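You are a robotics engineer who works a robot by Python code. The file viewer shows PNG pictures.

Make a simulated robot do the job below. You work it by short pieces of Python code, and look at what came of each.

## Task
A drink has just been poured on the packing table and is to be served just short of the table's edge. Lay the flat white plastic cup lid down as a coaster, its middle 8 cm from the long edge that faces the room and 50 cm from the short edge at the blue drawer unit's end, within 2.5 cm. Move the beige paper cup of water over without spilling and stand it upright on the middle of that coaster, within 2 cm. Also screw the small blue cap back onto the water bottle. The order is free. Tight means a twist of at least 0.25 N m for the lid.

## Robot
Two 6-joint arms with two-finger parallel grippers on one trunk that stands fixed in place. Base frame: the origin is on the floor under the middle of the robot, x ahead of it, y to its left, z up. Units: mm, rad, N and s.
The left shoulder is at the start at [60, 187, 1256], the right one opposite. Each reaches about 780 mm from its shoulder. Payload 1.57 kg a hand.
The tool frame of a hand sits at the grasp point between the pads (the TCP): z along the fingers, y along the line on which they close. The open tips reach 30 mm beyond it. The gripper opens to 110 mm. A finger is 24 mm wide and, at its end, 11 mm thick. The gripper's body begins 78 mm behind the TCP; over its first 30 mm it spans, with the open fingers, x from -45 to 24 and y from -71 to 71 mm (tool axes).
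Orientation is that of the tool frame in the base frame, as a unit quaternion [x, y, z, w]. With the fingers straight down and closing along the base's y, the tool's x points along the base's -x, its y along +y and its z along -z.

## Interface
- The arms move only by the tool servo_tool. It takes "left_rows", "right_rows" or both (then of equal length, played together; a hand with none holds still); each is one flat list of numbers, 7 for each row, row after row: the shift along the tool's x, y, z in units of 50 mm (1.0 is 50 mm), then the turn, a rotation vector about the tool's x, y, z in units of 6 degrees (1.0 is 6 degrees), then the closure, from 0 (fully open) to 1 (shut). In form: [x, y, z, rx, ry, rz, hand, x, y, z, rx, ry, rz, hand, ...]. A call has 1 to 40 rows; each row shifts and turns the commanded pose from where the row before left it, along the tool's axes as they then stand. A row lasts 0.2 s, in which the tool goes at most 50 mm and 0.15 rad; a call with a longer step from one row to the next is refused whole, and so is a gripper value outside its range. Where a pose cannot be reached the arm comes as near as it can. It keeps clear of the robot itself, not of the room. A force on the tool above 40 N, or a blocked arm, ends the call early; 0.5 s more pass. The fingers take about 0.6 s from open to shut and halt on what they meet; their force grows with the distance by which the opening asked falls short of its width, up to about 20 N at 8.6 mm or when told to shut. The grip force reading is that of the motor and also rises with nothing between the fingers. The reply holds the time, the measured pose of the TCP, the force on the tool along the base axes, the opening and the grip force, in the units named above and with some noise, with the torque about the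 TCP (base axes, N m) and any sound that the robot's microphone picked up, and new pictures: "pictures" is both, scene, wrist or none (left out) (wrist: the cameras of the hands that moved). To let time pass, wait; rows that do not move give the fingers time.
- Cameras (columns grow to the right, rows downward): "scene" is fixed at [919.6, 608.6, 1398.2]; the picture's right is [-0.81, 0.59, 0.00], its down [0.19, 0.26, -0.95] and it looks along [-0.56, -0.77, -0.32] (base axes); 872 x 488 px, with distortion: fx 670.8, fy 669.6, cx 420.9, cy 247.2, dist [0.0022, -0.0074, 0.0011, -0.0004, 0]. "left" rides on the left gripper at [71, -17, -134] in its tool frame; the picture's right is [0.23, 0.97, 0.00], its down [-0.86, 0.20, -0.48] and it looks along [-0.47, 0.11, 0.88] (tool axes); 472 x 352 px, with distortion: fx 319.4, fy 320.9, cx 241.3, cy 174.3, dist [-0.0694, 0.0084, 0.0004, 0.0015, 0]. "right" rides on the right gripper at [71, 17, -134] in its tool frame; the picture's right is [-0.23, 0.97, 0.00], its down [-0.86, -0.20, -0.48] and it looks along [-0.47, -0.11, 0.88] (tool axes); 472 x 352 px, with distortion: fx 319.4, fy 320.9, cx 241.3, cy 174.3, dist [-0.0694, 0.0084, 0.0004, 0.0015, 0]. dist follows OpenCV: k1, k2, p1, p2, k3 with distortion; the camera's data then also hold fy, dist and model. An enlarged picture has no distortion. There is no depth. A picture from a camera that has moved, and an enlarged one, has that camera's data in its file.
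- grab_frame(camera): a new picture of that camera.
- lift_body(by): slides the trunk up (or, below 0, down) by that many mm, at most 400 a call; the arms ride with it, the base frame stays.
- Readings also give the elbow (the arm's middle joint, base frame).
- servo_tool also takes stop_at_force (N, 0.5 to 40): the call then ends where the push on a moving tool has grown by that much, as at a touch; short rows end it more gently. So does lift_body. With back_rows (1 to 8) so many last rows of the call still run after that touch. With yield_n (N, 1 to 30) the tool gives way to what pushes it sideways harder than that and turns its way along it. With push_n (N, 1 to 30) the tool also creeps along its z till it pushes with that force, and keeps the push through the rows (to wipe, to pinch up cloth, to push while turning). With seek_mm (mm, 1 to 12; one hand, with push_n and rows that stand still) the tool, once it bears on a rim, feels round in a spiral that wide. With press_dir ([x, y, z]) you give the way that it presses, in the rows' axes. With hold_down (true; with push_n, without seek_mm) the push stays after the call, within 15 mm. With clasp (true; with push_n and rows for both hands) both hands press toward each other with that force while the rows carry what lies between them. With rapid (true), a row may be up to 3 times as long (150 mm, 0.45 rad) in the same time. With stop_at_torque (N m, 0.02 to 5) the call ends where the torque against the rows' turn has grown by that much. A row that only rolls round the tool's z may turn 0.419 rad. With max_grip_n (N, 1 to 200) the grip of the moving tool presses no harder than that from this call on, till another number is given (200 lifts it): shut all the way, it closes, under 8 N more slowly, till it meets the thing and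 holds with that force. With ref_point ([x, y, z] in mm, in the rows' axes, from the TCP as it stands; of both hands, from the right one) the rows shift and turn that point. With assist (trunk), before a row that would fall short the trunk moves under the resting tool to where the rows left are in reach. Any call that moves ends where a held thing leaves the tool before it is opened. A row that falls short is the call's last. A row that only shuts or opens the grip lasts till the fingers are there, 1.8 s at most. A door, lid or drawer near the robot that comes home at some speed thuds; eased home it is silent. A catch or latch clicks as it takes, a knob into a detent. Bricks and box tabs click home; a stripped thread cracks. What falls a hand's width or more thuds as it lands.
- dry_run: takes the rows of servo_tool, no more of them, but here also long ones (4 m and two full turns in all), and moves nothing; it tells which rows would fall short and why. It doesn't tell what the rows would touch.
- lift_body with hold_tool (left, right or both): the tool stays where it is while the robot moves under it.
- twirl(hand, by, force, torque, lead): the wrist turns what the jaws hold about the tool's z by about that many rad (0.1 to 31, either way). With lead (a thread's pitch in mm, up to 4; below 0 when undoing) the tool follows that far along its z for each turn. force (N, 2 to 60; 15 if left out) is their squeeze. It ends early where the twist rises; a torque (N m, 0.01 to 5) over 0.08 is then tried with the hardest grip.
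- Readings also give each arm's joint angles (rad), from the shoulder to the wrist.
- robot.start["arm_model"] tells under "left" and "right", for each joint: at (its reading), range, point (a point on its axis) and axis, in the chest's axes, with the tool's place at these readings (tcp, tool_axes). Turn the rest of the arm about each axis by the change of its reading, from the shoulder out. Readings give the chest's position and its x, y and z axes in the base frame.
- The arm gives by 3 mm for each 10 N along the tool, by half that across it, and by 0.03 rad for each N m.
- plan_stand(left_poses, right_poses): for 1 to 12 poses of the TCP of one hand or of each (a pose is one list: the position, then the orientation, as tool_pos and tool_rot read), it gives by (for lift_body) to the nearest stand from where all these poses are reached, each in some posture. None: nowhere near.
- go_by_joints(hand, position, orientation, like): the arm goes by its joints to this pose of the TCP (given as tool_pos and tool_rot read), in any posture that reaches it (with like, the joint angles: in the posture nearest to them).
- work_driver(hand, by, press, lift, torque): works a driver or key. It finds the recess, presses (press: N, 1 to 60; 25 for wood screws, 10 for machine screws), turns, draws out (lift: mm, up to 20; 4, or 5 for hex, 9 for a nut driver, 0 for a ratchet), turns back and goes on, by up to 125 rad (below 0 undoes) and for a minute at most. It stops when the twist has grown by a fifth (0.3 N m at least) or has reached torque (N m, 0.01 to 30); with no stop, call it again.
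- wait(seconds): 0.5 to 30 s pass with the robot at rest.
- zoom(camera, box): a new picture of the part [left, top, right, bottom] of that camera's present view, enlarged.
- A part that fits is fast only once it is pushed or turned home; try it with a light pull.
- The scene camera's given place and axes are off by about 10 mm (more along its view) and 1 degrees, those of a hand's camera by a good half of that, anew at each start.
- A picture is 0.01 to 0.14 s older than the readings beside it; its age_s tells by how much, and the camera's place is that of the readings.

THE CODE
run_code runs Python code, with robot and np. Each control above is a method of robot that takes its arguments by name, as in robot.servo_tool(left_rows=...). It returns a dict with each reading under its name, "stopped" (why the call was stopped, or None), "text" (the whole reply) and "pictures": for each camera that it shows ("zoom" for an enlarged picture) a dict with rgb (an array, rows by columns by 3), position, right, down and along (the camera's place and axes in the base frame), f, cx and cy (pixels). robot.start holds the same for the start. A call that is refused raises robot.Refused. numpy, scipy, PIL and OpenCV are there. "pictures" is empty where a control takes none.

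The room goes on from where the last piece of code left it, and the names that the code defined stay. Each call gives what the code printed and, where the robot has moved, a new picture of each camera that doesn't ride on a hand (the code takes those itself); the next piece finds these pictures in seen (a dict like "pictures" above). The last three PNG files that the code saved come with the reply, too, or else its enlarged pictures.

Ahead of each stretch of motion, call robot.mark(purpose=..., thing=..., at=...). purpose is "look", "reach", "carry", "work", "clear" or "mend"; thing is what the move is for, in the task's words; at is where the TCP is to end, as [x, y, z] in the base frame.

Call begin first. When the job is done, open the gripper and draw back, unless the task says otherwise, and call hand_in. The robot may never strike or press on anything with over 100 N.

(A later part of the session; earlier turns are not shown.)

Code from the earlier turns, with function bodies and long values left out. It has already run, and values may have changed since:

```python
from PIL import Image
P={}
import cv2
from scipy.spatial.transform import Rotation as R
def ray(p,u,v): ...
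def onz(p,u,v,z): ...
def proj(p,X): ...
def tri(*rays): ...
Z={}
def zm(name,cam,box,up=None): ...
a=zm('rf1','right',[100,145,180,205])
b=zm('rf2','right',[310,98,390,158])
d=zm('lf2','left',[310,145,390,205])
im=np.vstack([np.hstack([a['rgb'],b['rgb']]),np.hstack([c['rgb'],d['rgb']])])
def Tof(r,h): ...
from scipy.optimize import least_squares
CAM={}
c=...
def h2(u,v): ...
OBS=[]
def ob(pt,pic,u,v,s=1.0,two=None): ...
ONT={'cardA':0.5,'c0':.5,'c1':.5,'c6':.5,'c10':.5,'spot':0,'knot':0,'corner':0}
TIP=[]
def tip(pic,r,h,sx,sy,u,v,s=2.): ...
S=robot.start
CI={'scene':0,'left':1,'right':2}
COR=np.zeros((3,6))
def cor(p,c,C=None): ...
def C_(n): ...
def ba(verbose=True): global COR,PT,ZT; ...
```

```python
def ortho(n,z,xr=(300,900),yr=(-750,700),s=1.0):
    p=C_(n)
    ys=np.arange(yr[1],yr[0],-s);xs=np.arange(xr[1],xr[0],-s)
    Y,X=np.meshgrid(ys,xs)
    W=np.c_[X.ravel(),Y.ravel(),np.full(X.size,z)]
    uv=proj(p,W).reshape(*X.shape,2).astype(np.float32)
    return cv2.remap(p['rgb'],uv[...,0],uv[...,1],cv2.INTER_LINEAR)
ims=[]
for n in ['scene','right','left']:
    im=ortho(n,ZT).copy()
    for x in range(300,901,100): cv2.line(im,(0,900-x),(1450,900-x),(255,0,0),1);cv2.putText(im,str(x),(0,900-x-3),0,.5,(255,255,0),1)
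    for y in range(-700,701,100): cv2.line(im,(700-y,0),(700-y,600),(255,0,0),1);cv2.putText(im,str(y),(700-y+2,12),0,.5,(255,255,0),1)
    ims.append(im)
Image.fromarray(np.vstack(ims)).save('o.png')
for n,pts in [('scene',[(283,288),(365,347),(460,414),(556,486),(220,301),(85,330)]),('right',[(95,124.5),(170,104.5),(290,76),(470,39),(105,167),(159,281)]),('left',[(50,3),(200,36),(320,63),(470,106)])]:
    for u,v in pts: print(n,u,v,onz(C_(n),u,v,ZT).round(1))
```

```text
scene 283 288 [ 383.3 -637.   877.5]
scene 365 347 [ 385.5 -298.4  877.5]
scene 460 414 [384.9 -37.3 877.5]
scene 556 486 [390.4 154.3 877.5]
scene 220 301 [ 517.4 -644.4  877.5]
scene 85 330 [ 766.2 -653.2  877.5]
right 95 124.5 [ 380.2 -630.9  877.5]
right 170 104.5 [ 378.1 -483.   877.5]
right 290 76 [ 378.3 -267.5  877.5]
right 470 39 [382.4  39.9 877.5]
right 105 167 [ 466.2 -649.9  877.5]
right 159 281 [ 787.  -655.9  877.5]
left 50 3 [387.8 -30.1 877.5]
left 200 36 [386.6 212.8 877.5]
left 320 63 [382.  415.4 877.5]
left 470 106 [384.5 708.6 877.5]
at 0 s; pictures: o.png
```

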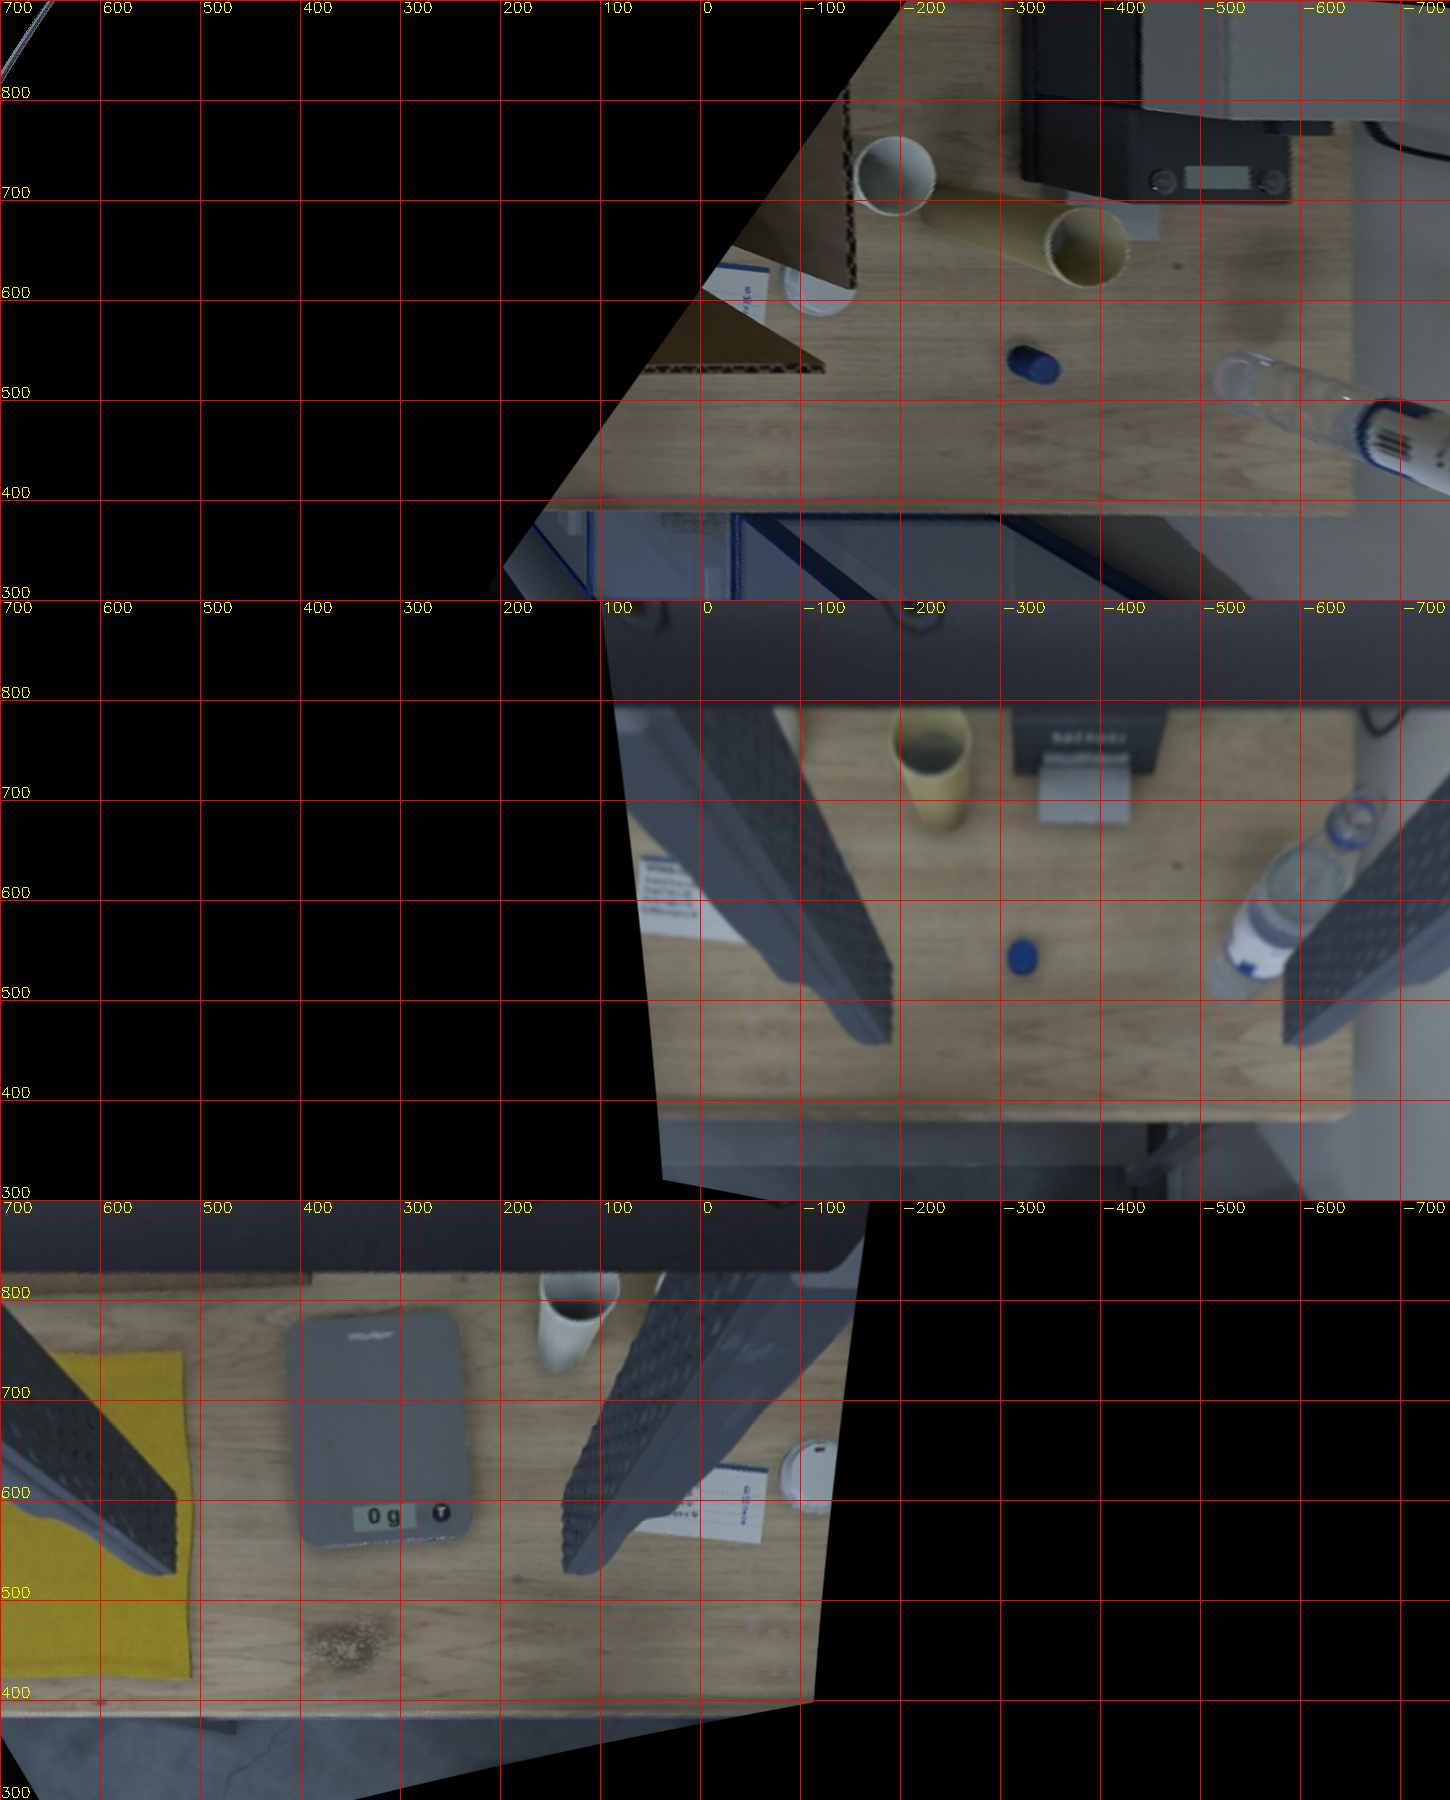

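```python
def zm(name,cam,box,up=None,gain=1.0):
    r=robot.zoom(camera=cam,box=[float(b) for b in box]); p=r['pictures']['zoom']; Z[name]=p;CAM[name]=cam
    show(name,[],up=up,gain=gain)
    return p
def circ(c,r,n=72,Q=None):
    a=np.linspace(0,2*np.pi,n,endpoint=False);v=np.c_[r*np.cos(a),r*np.sin(a),0*a]
    if Q is not None: v=Q.apply(v)
    return np.array(c)+v
def show(name,curves,up=None,gain=1.0,crop=None,out=None):
    p=C_(name)
    if up is None: up=1 if CAM[name]=='scene' else 2
    im=np.clip(p['rgb'].astype(float)*gain,0,255).astype(np.uint8)
    x0=y0=0
    if crop: x0,y0,x1,y1=crop; im=im[y0:y1,x0:x1]
    im=cv2.resize(im,None,fx=up,fy=up,interpolation=cv2.INTER_CUBIC)
    for c in curves:
        for u,v in proj(p,c):
            cv2.circle(im,(int(round((u-x0+.5)*up-.5)),int(round((v-y0+.5)*up-.5))),1,(255,40,40),-1)
    Image.fromarray(im).save((out or name)+'.png')
    return im
def fitcirc(obs,x0,fixz=None):
    def f(x):
        z=x[2] if fixz is None else fixz
        res=[]
        for n,pts in obs:
            p=C_(n);uv=proj(p,circ([x[0],x[1],z],x[3],720))
            for u,v in pts:
                if CAM[n]!='scene': u,v=h2(u,v)
                res.append(cv2.pointPolygonTest(uv.astype(np.float32),(float(u),float(v)),True))
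        return np.array(res)
    s=least_squares(f,x0,diff_step=None,jac=lambda x:np.array([(f(x+e)-f(x-e))/.1 for e in np.eye(4)*.05]).T)
    if fixz is not None: s.x[2]=fixz
    return s.x.round(2),s.fun.round(1)
print('rim',fitcirc([('s2',[(199,118),(374,90),(300,62),(260,146),(225,82),(340,127)]),('r3',[(379,600),(591,575),(490,506),(420,531),(560,523),(400,647)])],[693,-243,955,34]))
print('lid',fitcirc([('s2',[(671,335),(650,300)]),('l1',[(243,505),(35,319),(140,601),(150,360),(210,425),(50,578)])],[620,-115,881,36],fixz=880))
print('drawer',tri(ray(C_('scene'),357,262),ray(C_('right'),8,15)))
show('s2',[circ([539.5,-321.4,890.3],15),circ([539.5,-321.4,877.5],15)],up=6,gain=1.6,crop=(490,25,630,125),out='a')
b=[522.4,-532.5]
show('s1',[circ(b+[1091],13),circ(b+[880],31),circ(b+[950],32.5),circ(b+[1020],32.5)],up=2,gain=1.6,crop=(150,0,500,487),out='b')
```

```text
rim (array([ 691.93, -242.09,  952.88,   35.43]), array([ 1.5,  0.5, -0.5, -1.8, -1. , -0.2,  0. , -0.3, -0. ,  0.2,  0.4,
       -0.9]))
lid (array([ 623.38, -114.12,  880.  ,   37.35]), array([ 0.9, -1.1, -1.5, -0.2, -0.2, -0.1,  1.3,  0.8]))
drawer (array([ 170.44 , -691.911,  877.588]), [1.4, 1.4])
at 0 s; pictures: a.png, b.png
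```

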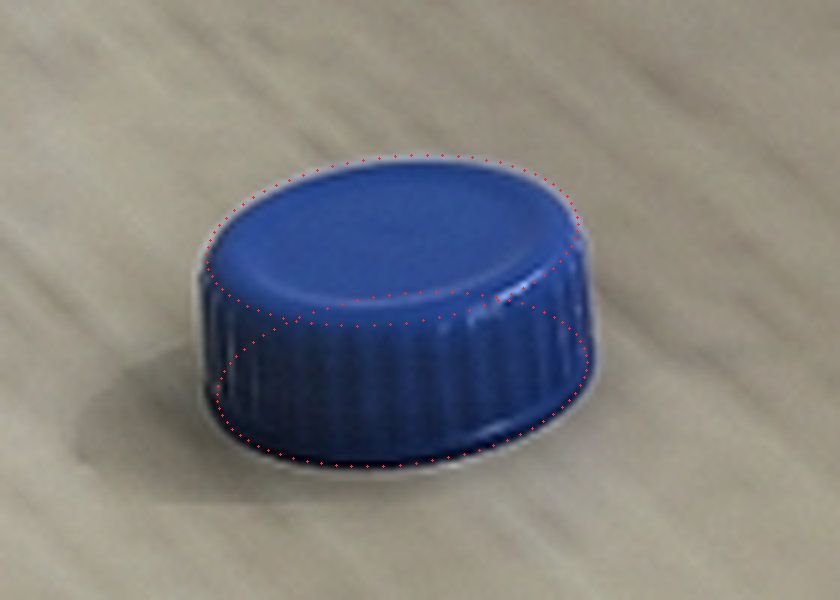

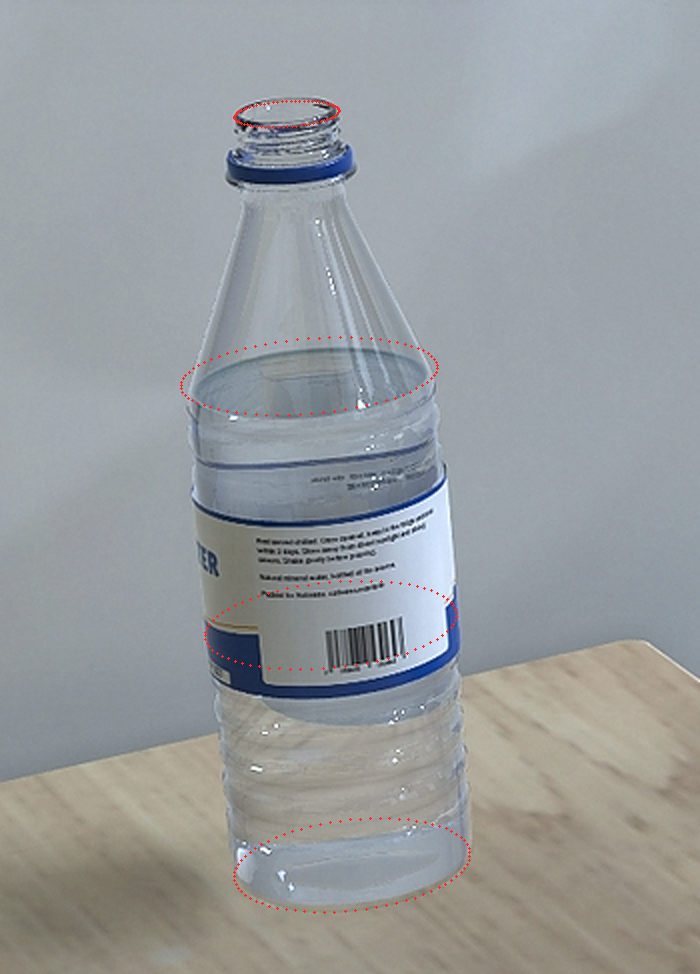

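```python
D=np.deg2rad
def ori(yaw,tilt,roll=0):
    return R.from_euler('z',D(yaw))*R.from_euler('y',-D(tilt))*R.from_quat([0,1,0,0])*R.from_euler('z',D(roll))
AM=robot.start['arm_model'];LAST=dict(robot.start)
def fk(h,q):
    m=AM[h];t=np.array(m['tcp'],float);Q=R.from_matrix(np.array(m['tool_axes']).T)
    for i in range(6,-1,-1):
        if i==2: continue
        a=np.array(m['axis'][i]);r=R.from_rotvec(a/np.linalg.norm(a)*(q[i]-m['at'][i]));p=np.array(m['point'][i])
        t=p+r.apply(t-p);Q=r*Q
    A=R.from_matrix(np.array(LAST['chest axes']).T)
    return np.array(LAST['chest position'])+A.apply(t),A*Q
def ik(h,t,Q,q0=None):
    idx=[0,1,3,4,5,6];rg=np.array(AM[h]['range'])[idx]
    q0=np.array(LAST[h+'_joint angles'] if q0 is None else q0,float)
    def f(x):
        q=np.zeros(7);q[idx]=x;a,B=fk(h,q);return np.r_[a-t,300*(B*Q.inv()).as_rotvec()]
    s=least_squares(f,np.clip(q0[idx],rg[:,0]+1e-3,rg[:,1]-1e-3),bounds=(rg[:,0],rg[:,1]))
    q=np.zeros(7);q[idx]=s.x;return q,round(float(np.linalg.norm(s.fun)),1)
def tcp_for(pt,Q,off): return np.array(pt,float)-Q.apply(off)
def rad(h,p): return float(np.degrees(np.arctan2(p[1]-(187 if h=='left' else -188),p[0]-60)))
def chk(name,h,pt,yaw,tilt,off,roll=0):
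    Q=ori(yaw,tilt,roll);t=tcp_for(pt,Q,off);print(name,round(yaw,1),t.round(0),*ik(h,t,Q))
capP=np.array([539.5,-321.4,ZT]);botP=np.array([522.4,-532.5,ZT])
for tl in (14,16):
    chk('cap','right',capP+[0,0,4.5],rad('right',capP),tl,[0,0,30])
    chk('neck','right',botP+[0,0,212],rad('right',botP),tl,[0,0,30])
    chk('neck+','right',botP+[0,0,245],rad('right',botP),tl,[0,0,30])
for tl in (48,52):
    chk('body','right',botP+[0,0,85],rad('right',botP),tl,[0,0,12])
    for W in ([470,-40],[480,0],[490,30]):
        chk('W%s'%W,'right',W+[ZT+85],rad('right',W),tl,[0,0,12])
        chk('  L','left',W+[ZT+205],0,0,[0,0,30])
chk('lid','right',[623,-114,ZT+3],7,10,[0,0,30])
chk('lid2','right',[465,-151,ZT+3],7,10,[0,0,30])
chk('cup','right',[692,-242,ZT+50],-5,35,[0,0,15])
chk('cup2','right',[465,-151,ZT+57],-5,35,[0,0,15])
```

```text
cap -15.5 [ 533. -319.  911.] [ 0.271  1.139  0.     1.463 -0.     0.295  0.001] 0.0
neck -36.7 [ 517. -528. 1119.] [0.64  0.998 0.    0.819 0.    1.08  0.   ] 0.0
neck+ -36.7 [ 517. -528. 1152.] [0.64  0.985 0.    0.714 0.    1.198 0.   ] 0.0
cap -15.5 [ 532. -319.  911.] [ 0.271  1.126  0.     1.516 -0.001  0.22   0.001] 0.0
neck -36.7 [ 516. -528. 1118.] [0.64  0.946 0.    0.933 0.    0.983 0.   ] 0.0
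neck+ -36.7 [ 516. -528. 1151.] [0.64  0.923 0.    0.848 0.    1.091 0.   ] 0.0
body -36.7 [ 515. -527.  971.] [ 0.64   1.094  0.     1.698 -0.    -0.488  0.   ] 0.0
W[470, -40] 19.8 [462. -43. 971.] [-0.348  0.966  0.     2.316  0.001 -0.96   0.   ] 6.3
  L 0 [ 470.  -40. 1112.] [-0.505  0.791  0.     1.224 -0.     1.126  0.505] 0.0
W[480, 0] 24.1 [472.  -4. 971.] [-0.423  0.986  0.     2.234  0.001 -0.916  0.   ] 0.0
  L 0 [ 480.    0. 1112.] [-0.418  0.757  0.     1.291 -0.     1.094  0.418] 0.0
W[490, 30] 26.9 [482.  26. 971.] [-0.471  0.994  0.     2.143  0.001 -0.833 -0.   ] 0.0
  L 0 [ 490.   30. 1112.] [-0.349  0.749  0.     1.305 -0.     1.087  0.349] 0.0
body -36.7 [ 515. -527.  970.] [ 0.64   1.119  0.     1.734 -0.    -0.619  0.   ] 0.0
W[470, -40] 19.8 [461. -43. 970.] [-0.348  0.964  0.     2.297  0.002 -0.96   0.   ] 24.2
  L 0 [ 470.  -40. 1112.] [-0.505  0.791  0.     1.224 -0.     1.126  0.505] 0.0
W[480, 0] 24.1 [471.  -4. 970.] [-0.423  1.002  0.     2.226  0.002 -0.96   0.   ] 12.3
  L 0 [ 480.    0. 1112.] [-0.418  0.757  0.     1.291 -0.     1.094  0.418] 0.0
W[490, 30] 26.9 [482.  26. 970.] [-0.471  1.036  0.     2.162  0.001 -0.96   0.   ] 1.3
  L 0 [ 490.   30. 1112.] [-0.349  0.749  0.     1.305 -0.     1.087  0.349] 0.0
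lid 7 [ 618. -115.  910.] [-0.132  1.474  0.     0.639 -0.002  0.853  0.011] 0.0
lid2 7 [ 460. -152.  910.] [-0.088  1.001  0.     1.866  0.059  0.1   -0.093] 0.0
cup -5 [ 683. -241.  940.] [ 0.084  1.324  0.     1.037 -0.011  0.17   0.013] 0.0
cup2 -5 [ 456. -150.  947.] [-0.193  0.935  0.     2.29   0.251 -0.692  0.036] 0.0
at 0 s; pictures: none, as the robot has not moved
```

```python
from scipy.spatial.transform import Slerp
from scipy.ndimage import gaussian_filter1d
GR={'left':0.,'right':0.}
def upd(r):
    for k,v in r.items():
        if k!='pictures': LAST[k]=v
    return r
def cur(h): return Tof(LAST,h)
def dense(h,wps,blend=15.):
    t0,Q0=cur(h);ts=[t0]+[np.array(w[0],float) for w in wps];Qs=[Q0]+[w[1] for w in wps];gs=[GR[h]]
    for w in wps: gs.append(w[2] if len(w)>2 and w[2] is not None else gs[-1])
    L=[0]
    for i in range(len(wps)): L.append(L[-1]+max(np.linalg.norm(ts[i+1]-ts[i]),333*(Qs[i+1]*Qs[i].inv()).magnitude(),.5))
    n=max(int(L[-1]*2),20);s=np.linspace(0,L[-1],n)
    T=np.array([np.interp(s,L,np.array(ts)[:,k]) for k in range(3)]).T
    q=Slerp(L,R.concatenate(Qs))(s).as_quat()
    for i in range(1,n):
        if q[i]@q[i-1]<0:q[i]*=-1
    A=np.c_[T,q,np.interp(s,L,gs)]
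    if len(wps)>1 and blend>0:
        E=np.vstack([2*A[0]-A[:0:-1],A,2*A[-1]-A[-2::-1]])
        A=gaussian_filter1d(E,blend/(s[1]-s[0]),axis=0,mode='nearest')[n-1:2*n-1]
    return s,A
def prof(n,ramp=.3):
    u=(np.arange(1000)+.5)/1000;v=np.sin(np.pi/2*np.clip(np.minimum(u,1-u)/ramp,0,1))**1.5
    c=np.r_[0,np.cumsum(v)];return np.interp(np.linspace(0,1,n+1),np.linspace(0,1,1001),c/c[-1])
def torows(A):
    rows=[]
    for a,b in zip(A[:-1],A[1:]):
        Qa=R.from_quat(a[3:7]);Qb=R.from_quat(b[3:7])
        rows+=list(Qa.inv().apply(b[:3]-a[:3])/50)+list((Qa.inv()*Qb).as_rotvec()/D(6))+[float(np.clip(b[7],0,1))]
    return [float(x) for x in rows]
def plan(v=44,blend=15.,ramp=.3,nmin=2,**hs):
    d={h:dense(h,w,blend) for h,w in hs.items()};Lm=max(s[-1] for s,A in d.values());n=nmin
    while np.diff(prof(n,ramp)).max()*Lm>v: n+=1
    u=prof(n,ramp)
    return {h:np.array([np.interp(u*s[-1],s,A[:,k]) for k in range(8)]).T for h,(s,A) in d.items()}
def rep(r,hs=('left','right')):
    print('t',r.get('t'),'stopped',r.get('stopped'))
    for h in hs: print(h,r[h+'_tool_pos'],r[h+'_tool_rot'],'F',r[h+'_contact_force'],'T',r[h+'_ft_torque'],'gap',r[h+'_finger_gap'],'gf',r[h+'_grip_force'],'q',r[h+'_joint angles'])
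    for l in r['text'].split('\n'):
        if not l.startswith(('left_','right_','t:','chest axes','trunk travel')): print('  |',l)
def dry(pl): print(robot.dry_run(**{h+'_rows':torows(A) for h,A in pl.items()})['text'])
def run(pl,**kw):
    r=upd(robot.servo_tool(**{h+'_rows':torows(A) for h,A in pl.items()},**kw))
    rep(r,list(pl))
    for h,A in pl.items():
        GR[h]=float(np.clip(A[-1,7],0,1));t,Q=cur(h)
        print(h,'rows',len(A)-1,'err',(t-A[-1,:3]).round(1),(Q*R.from_quat(A[-1,3:7]).inv()).as_rotvec().round(4))
    return r
Qc=ori(-15.5,14);tc=tcp_for(capP+[0,0,4.5],Qc,[0,0,30])
pl=plan(right=[(tc+[-12,3,110],Qc,.45),(tc+[0,0,35],Qc,.5)],ramp=.25)
dry(pl)
robot.mark(purpose='reach',thing='small blue cap',at=tc.tolist())
run(pl)
def grab(name,cam):
    p=robot.grab_frame(camera=cam)['pictures'][cam];Z[name]=p;CAM[name]=cam;show(name,[],up=2 if cam!='scene' else 1);return p
def zat(name,cam,X,w,ref=None,**k):
    p=cor(robot.grab_frame(camera=cam)['pictures'][cam],cam);u,v=proj(p,np.array(X,float))[0]
    H,W_=p['rgb'].shape[:2];hh=w*H/W_
    u=np.clip(u,w/2,W_-w/2);v=np.clip(v,hh/2,H-hh/2)
    return zm(name,cam,[u-w/2,v-hh/2,u+w/2,v+hh/2],**k)
grab('r4','right');zat('r5','right',capP+[0,0,8],120);zat('s6','scene',capP+[0,0,30],146,gain=1.5);S6=dict(LAST)
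```

```text
every row is in reach
t 3.6 stopped None
right [532.9, -317.9, 947.1] [0.133, 0.984, -0.017, 0.119] F [-0.1, -0.2, -0.3] T [0.03, 0.02, -0.01] gap 57.4 gf 0.1 q [0.272, 1.035, 0.0, 1.511, -0.003, 0.353, 0.0]
  | right joints allow a turn about the tool's z of: [2.967, -2.967]
  | chest position: [2.7, -1.3, 1255.9]
right rows 13 err [0.4 1.6 1. ] [-0.001  0.004  0.002]
at 4 s; pictures: scene, r4.png, r5.png, s6.png
```

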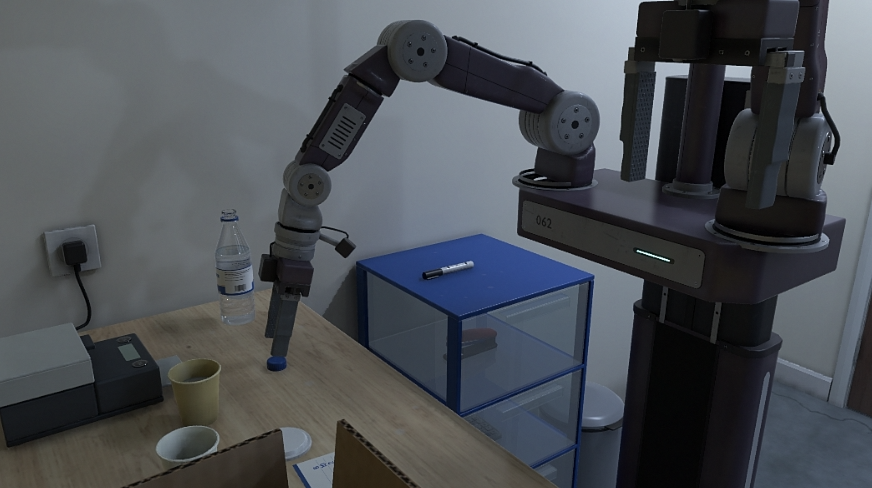

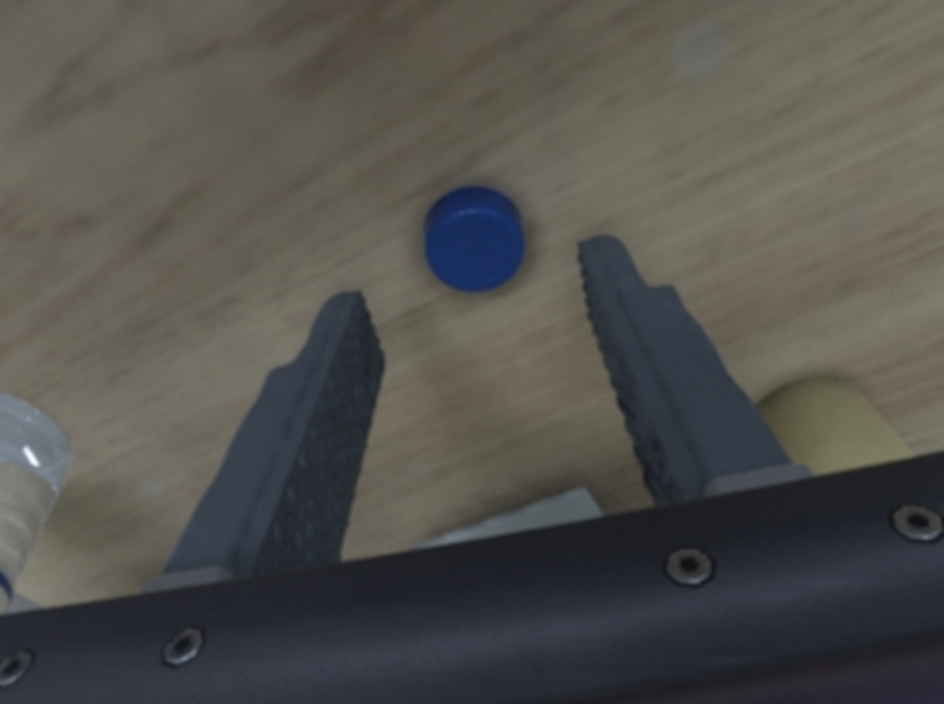

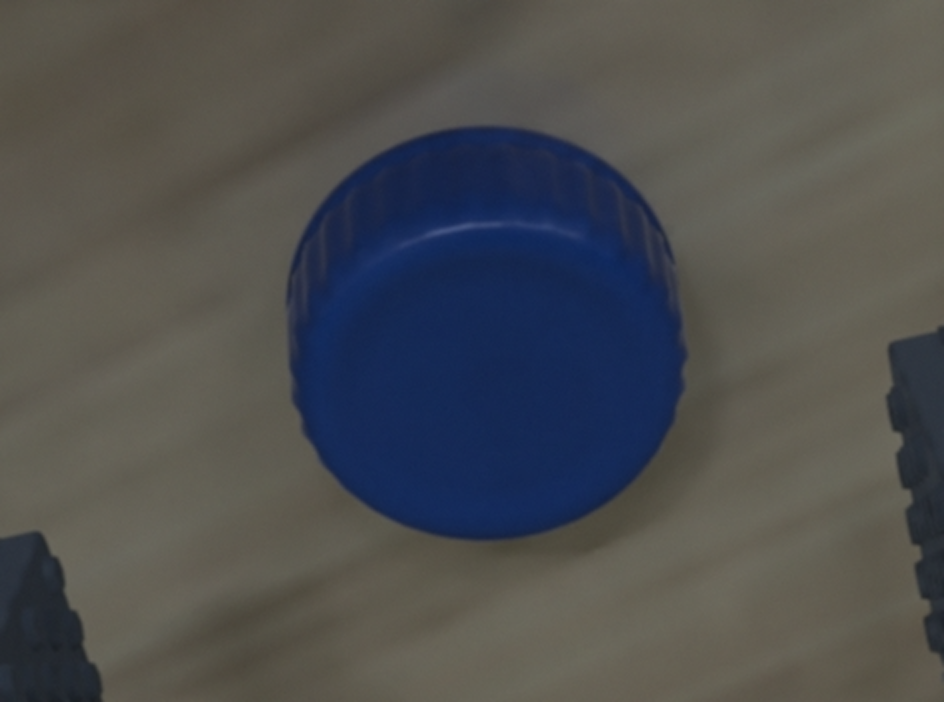

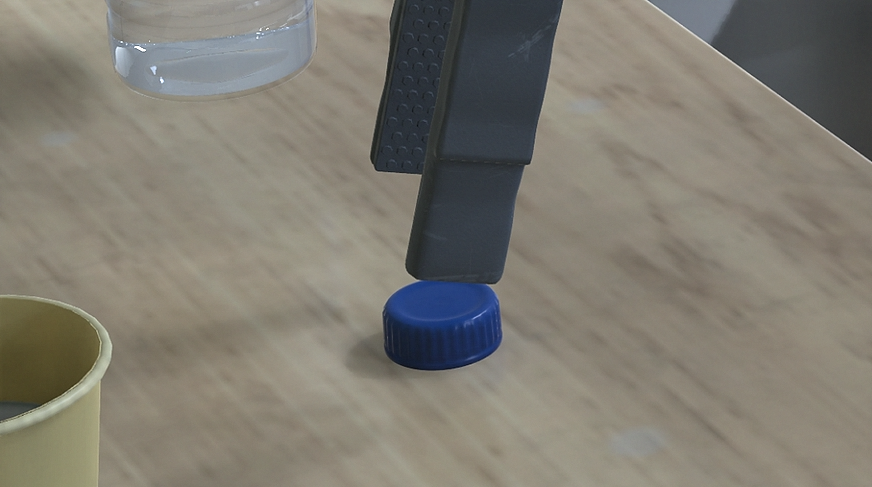

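```python
ob('cap','r5',489,383,2.5);ob('cap','s6',441,300,1.5)
ob('spot','r4',700,50,1);ob('spot','s6',639,442,2)
ob('sp2','r4',149,488,.7);ob('sp2','s6',58,139,2);ONT['sp2']=0
tip('r5',S6,'right',1,-1,41,530);tip('r5',S6,'right',1,1,888,342)
tip('s6',S6,'right',-1,-1,375,171,2);tip('s6',S6,'right',-1,1,405,268,3)
ba()
c=PT['cap'];t,Q=cur('right')
tips=t+Q.apply([[sx*12,sy*y,30] for sx in(1,-1) for sy in (1,-1) for y in (29.7,39.7)])
cs=[circ([c[0],c[1],c[2]-1.5],15.5),circ([c[0],c[1],ZT+.5],15.7),tips]
show('r5',cs,gain=1.5);show('s6',cs,up=4,gain=1.5,crop=(330,140,560,390))
```

```text
cost 37.58012886612471 122 58
[[ 2.013 -5.33  -1.629  5.151 -6.081 -4.249]
 [-1.09  -1.242  5.444  8.28   0.19  -0.953]
 [-0.09  -3.6    4.898 -4.301  9.669  3.355]]
[880.141  11.869   0.843  29.931] [0.735 0.085 0.202 0.491]
c0 [585.6   6.5 880.5] [0.8 0.7 0.8]
c1 [596.1  10.7 880.5] [0.8 0.7 0.8]
c10 [599.1 -43.9 880.8] [0.8 0.8 0.8]
c6 [609.1 -45.  880.6] [0.8 0.8 0.8]
cap [ 538.9 -319.9  892.8] [0.4 0.4 0.7]
cardA [631.3 -66.5 880.6] [0.8 0.9 0.8]
corner [ 385.9 -643.8  880.1] [1.4 1.8 0.9]
knot [ 633.4 -474.1  880.3] [0.8 1.1 0.8]
mouth [ 522.2 -530.7 1092.6] [0.7 1.4 0.8]
sp2 [ 580.9 -507.8  880.2] [0.6 1.  0.8]
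spot [ 519.9 -240.3  880.2] [0.5 0.5 0.7]
tick [ 666.8 -423.1  894.9] [0.7 1.1 1.1]
res mouth r1 [-0.437  1.633]
res rf2 (1, 1) [-1.82  -0.975]
res r5 (1, -1) [3.258 1.763]
res r5 (1, 1) [4.268 1.893]
res s6 (-1, 1) [-0.297 -1.794]
at 4 s; pictures: r5.png, s6.png
```

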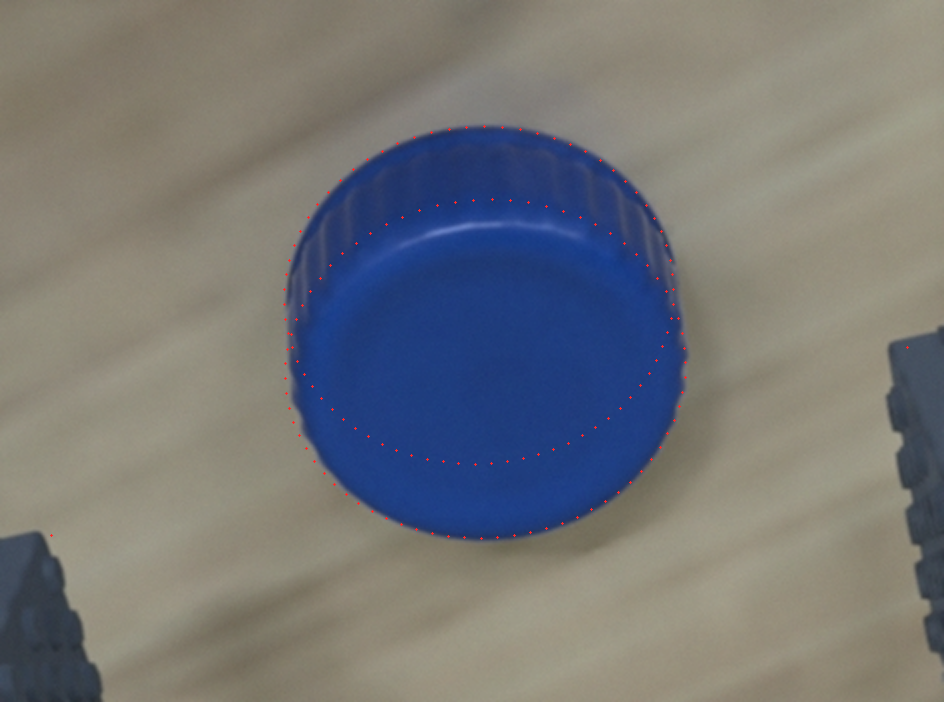

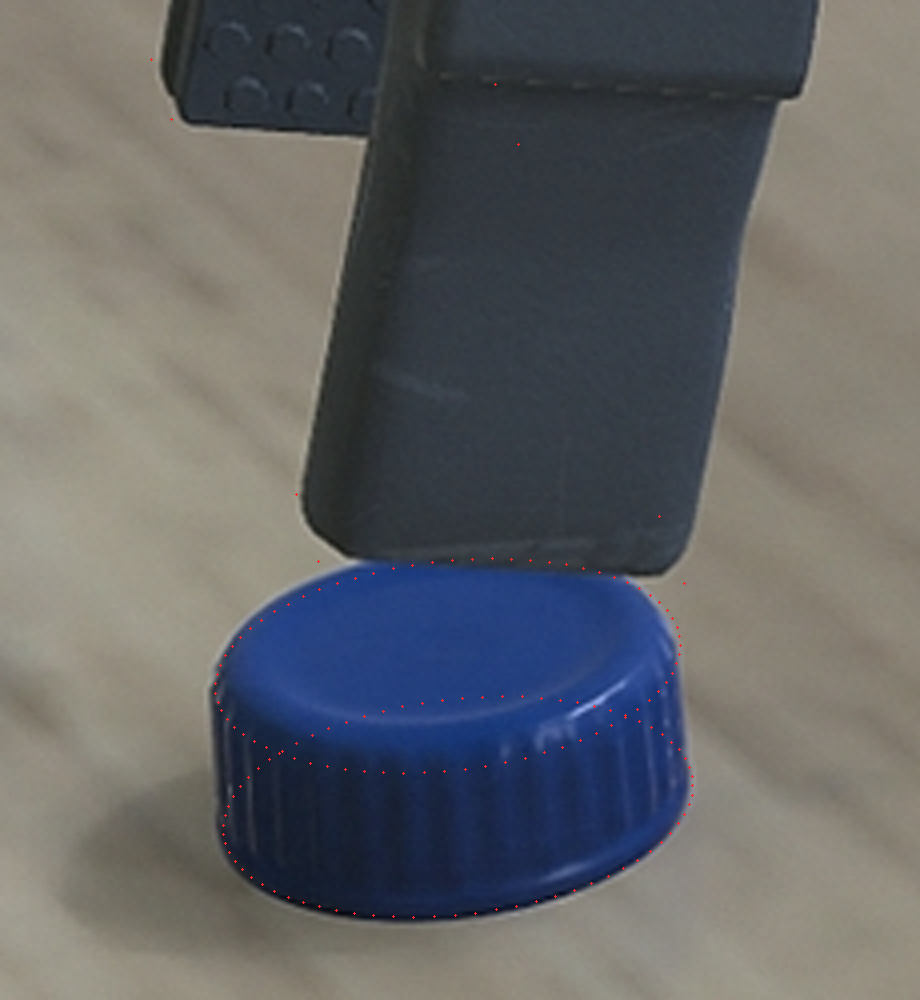

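```python
capP=np.array([538.9,-319.9,ZT])
tc=tcp_for(capP+[0,0,4.0],Qc,[1.5,0,30])
robot.mark(purpose='reach',thing='small blue cap',at=tc.tolist())
r=run(plan(right=[(tc,Qc,.58)],v=14))
def grip(h,g,**kw):
    r=upd(robot.servo_tool(**{h+'_rows':[0,0,0,0,0,0,float(g)]},**kw));GR[h]=g;rep(r,[h]);return r
if np.linalg.norm(cur('right')[0]-tc)<2.5 and abs(r['right_contact_force'][2])<4: grip('right',1,max_grip_n=12)
S7=dict(LAST)
zat('r7','right',capP+[0,0,8],130,gain=1.5);zat('s7','scene',capP+[0,0,10],146,gain=1.5);
```

```text
t 4.8 stopped None
right [534.0, -318.3, 913.2] [0.134, 0.983, -0.015, 0.122] F [0.2, 1.6, -0.5] T [0.0, -0.01, -0.01] gap 47.2 gf 0.0 q [0.272, 1.127, 0.0, 1.475, 0.014, 0.29, -0.016]
  | right joints allow a turn about the tool's z of: [2.967, -2.967]
  | chest position: [2.8, -1.3, 1255.9]
right rows 4 err [ 0.7  0.  -0.4] [ 0.003 -0.003 -0.   ]
t 6.0 stopped None
right [533.5, -318.0, 913.3] [0.134, 0.983, -0.016, 0.121] F [-0.3, 0.2, -0.4] T [-0.01, -0.01, -0.02] gap 30.7 gf 11.7 q [0.272, 1.127, 0.0, 1.471, 0.012, 0.298, -0.014]
  | right joints allow a turn about the tool's z of: [2.967, -2.967]
  | chest position: [2.6, -1.4, 1255.9]
at 6 s; pictures: scene, r7.png, s7.png
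```

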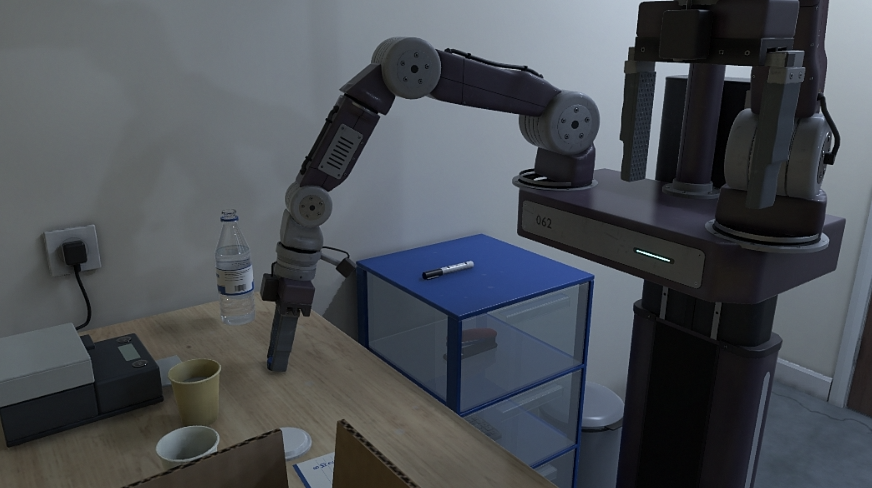

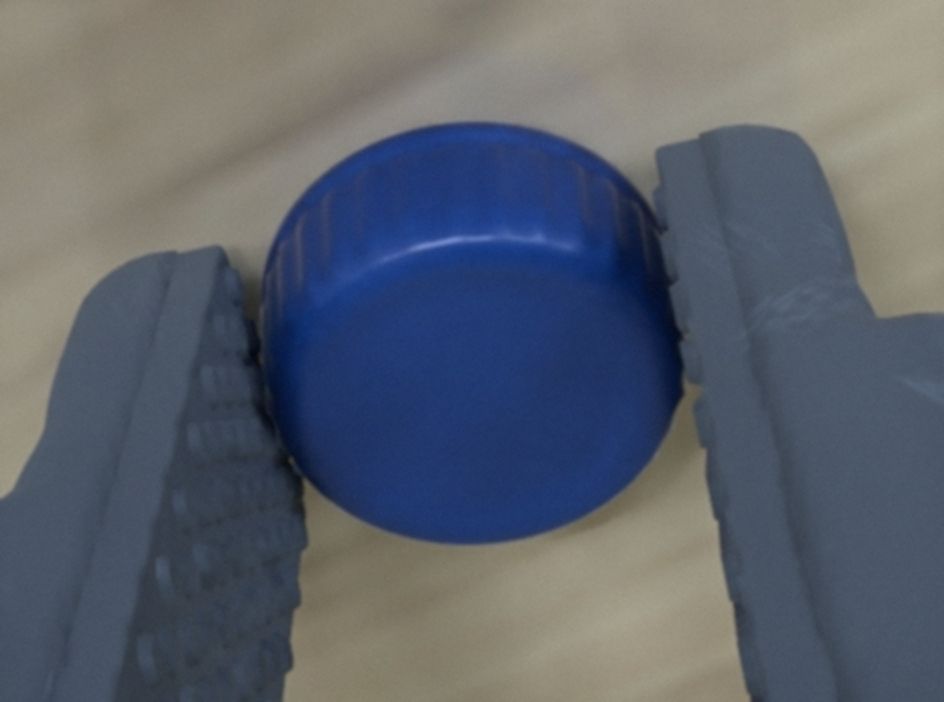

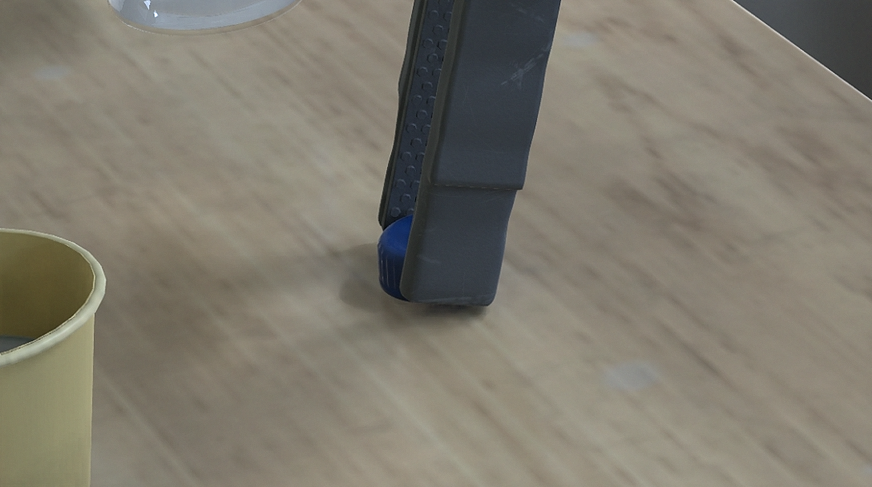

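```python
t,Q=cur('right');capOff=Q.inv().apply(capP-t);Qcap=Q.inv();print(capOff)
show('r7',[circ(capP+[0,0,11.2],15.5),circ(capP+[0,0,.5],15.7)],gain=1.5)
M=PT['mouth'].copy();Qn=ori(-36.6,14)
w=lambda p,Q:(tcp_for(p,Q,capOff),Q)
pl=plan(right=[w(capP+[0,0,70],Qc),w([535,-410,1120],ori(-25,14)),w([524,-510,1142],ori(-35,14)),w(M+[0,0,22],Qn)],v=38,blend=14)
dry(pl)
print(np.array([a[:3]+R.from_quat(a[3:7]).apply(capOff) for a in pl['right']]).round(0))
robot.mark(purpose='carry',thing='small blue cap',at=w(M+[0,0,-5],Qn)[0].tolist())
run(pl);S8=dict(LAST)
zat('r8','right',M+[0,0,12],150,gain=1.3);zat('s8','scene',M+[0,0,10],146,gain=1.5,up=2);
```

```text
[ 2.496 -0.418 33.554]
every row is in reach
[[ 539. -320.  880.]
 [ 539. -320.  883.]
 [ 539. -320.  896.]
 [ 539. -320.  920.]
 [ 539. -323.  952.]
 [ 538. -338.  984.]
 [ 537. -355. 1016.]
 [ 537. -372. 1048.]
 [ 536. -389. 1080.]
 [ 535. -407. 1111.]
 [ 532. -437. 1126.]
 [ 528. -472. 1134.]
 [ 525. -503. 1138.]
 [ 523. -521. 1127.]
 [ 522. -529. 1117.]
 [ 522. -531. 1115.]]
t 10.0 stopped None
right [517.7, -528.2, 1147.4] [0.311, 0.942, -0.036, 0.117] F [-0.1, 1.2, -0.2] T [-0.02, 0.02, 0.02] gap 30.7 gf 11.8 q [0.644, 0.972, 0.0, 0.749, 0.007, 1.173, -0.007]
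  | right joints allow a turn about the tool's z of: [2.967, -2.967]
  | chest position: [2.2, -1.4, 1255.8]
right rows 15 err [-0.1 -1.2 -0.4] [ 0.003 -0.004  0.002]
at 10 s; pictures: scene, r7.png, r8.png, s8.png
```

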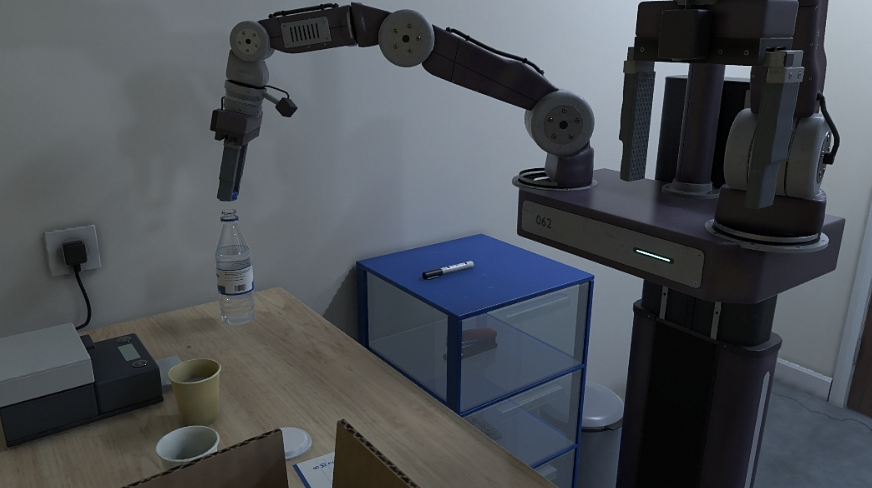

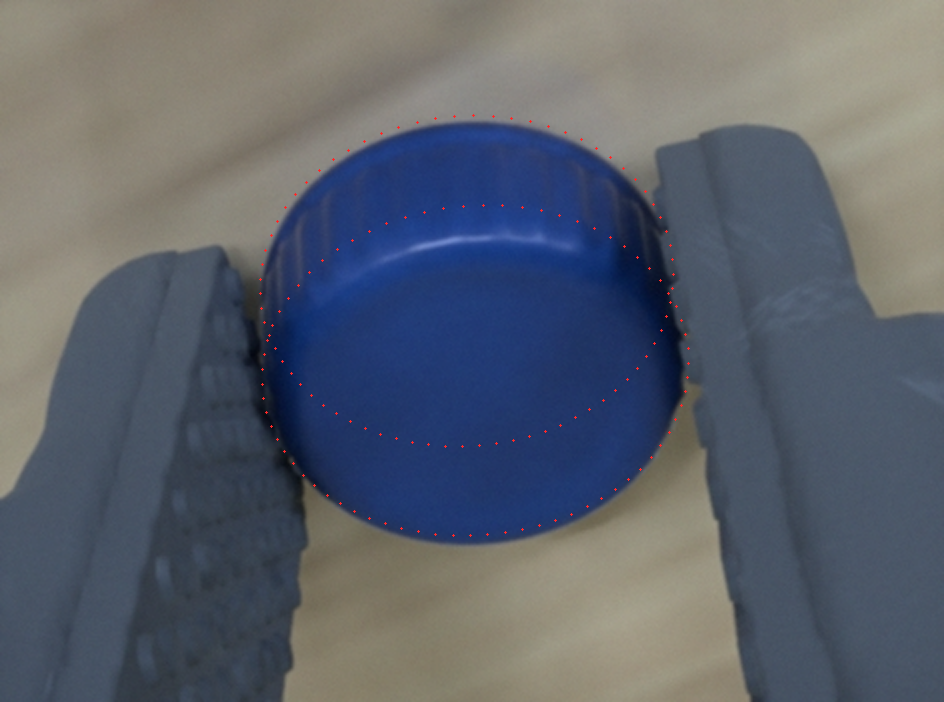

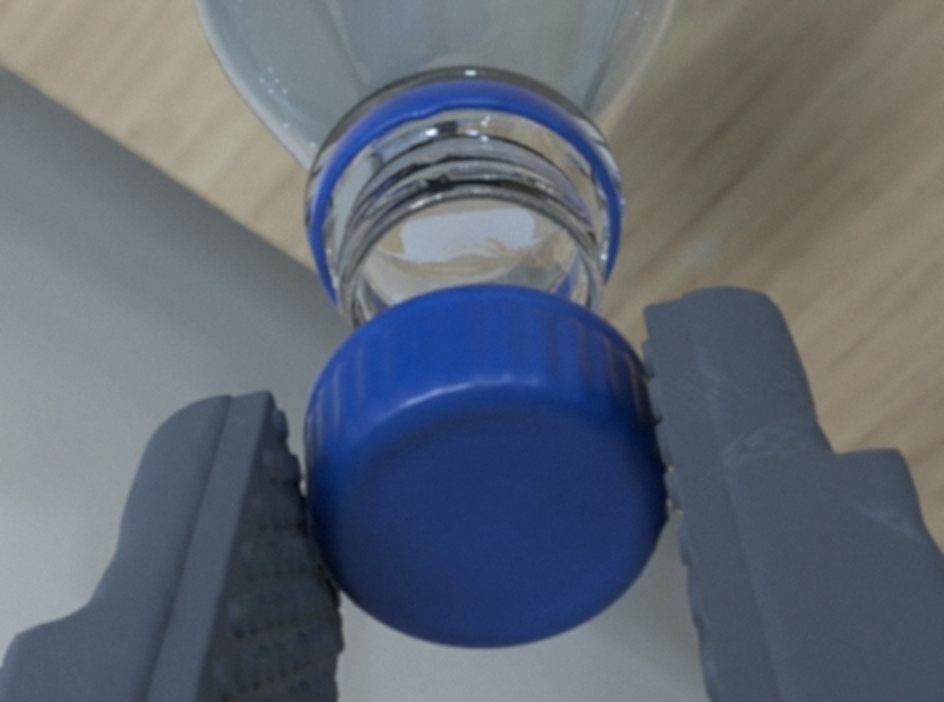

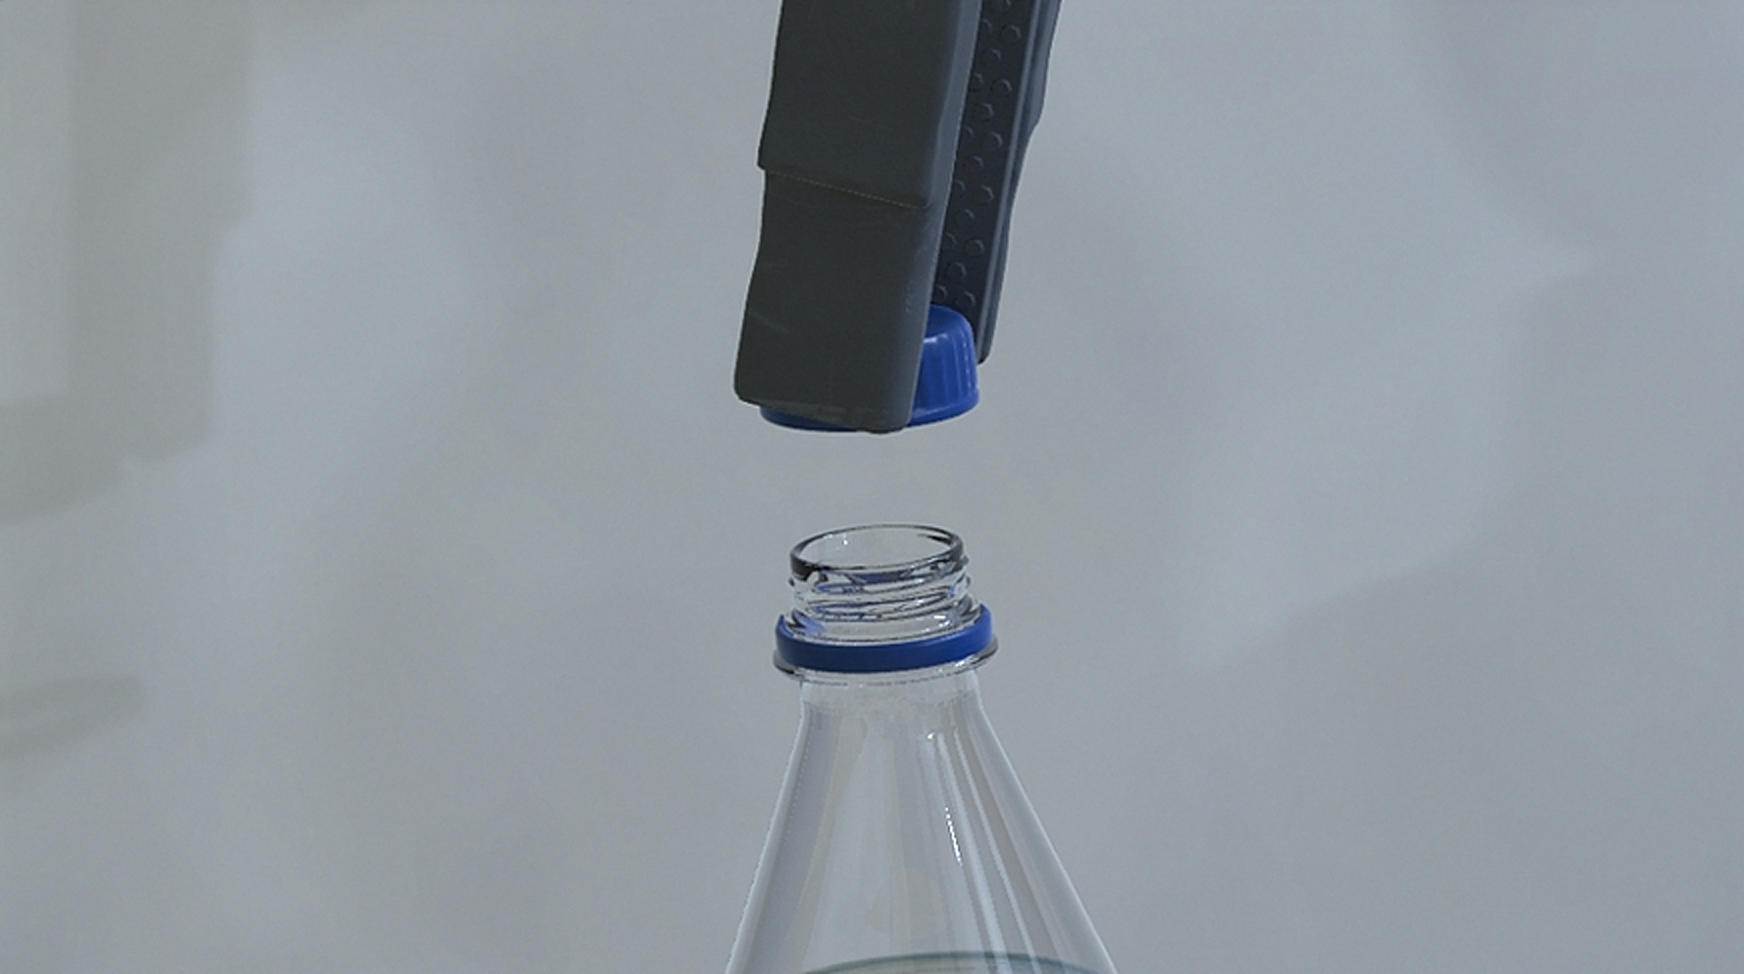

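```python
H=lambda pts:[h2(*p) for p in pts]
cb,e=fitcirc([('s8',H([(761,413),(979,400),(800,428),(830,431),(930,424),(960,415)])),('r8',[(482,284),(400,304),(350,336),(560,297),(610,328),(322,375)])],[522,-532,1114,15.6]);print('capbottom',cb,e)
fl,e=fitcirc([('s8',H([(773,661),(998,645),(800,678),(960,670),(880,682)])),('r8',[(305,215),(625,200),(470,66),(380,91),(560,92),(330,140),(605,143)])],[522,-531,1075,16.5]);print('flange',fl,e)
mo,e=fitcirc([('s8',H([(790,558),(964,547),(880,524),(880,573)])),('r8',[(346,290),(470,190),(598,275),(390,222),(560,218)])],[522,-531,1092,13]);print('mouth',mo,e)
t,Q=cur('right');print(t+Q.apply(capOff))
cs=[circ(cb[:3],cb[3]),circ(fl[:3],fl[3]),circ([fl[0],fl[1],1093],12.8),circ(cb[:3]+[0,0,10.7],15.4)]
show('r8',cs,gain=1.3);show('s8',cs,gain=1.5,up=5,crop=(350,140,530,360));
```

```text
capbottom [ 522.07 -530.79 1115.16   14.88] [-0.2 -5.3  0.2 -0.3 -1.6 -2.2  1.3  1.9  0.7  0.6 -0.1  0.4]
flange [ 523.27 -531.   1077.4    16.14] [ 2.4 -4.2 -0.8 -2.4 -1.3 -1.4 -2.3  1.1  1.6  0.7  1.8  1.2]
mouth [ 523.33 -531.28 1093.54   12.25] [ 0.8 -6.  -1.1 -3.2 -0.1  1.4 -0.7  2.7  1.2]
[ 522.158 -531.816 1114.244]
at 10 s; pictures: r8.png, s8.png
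```

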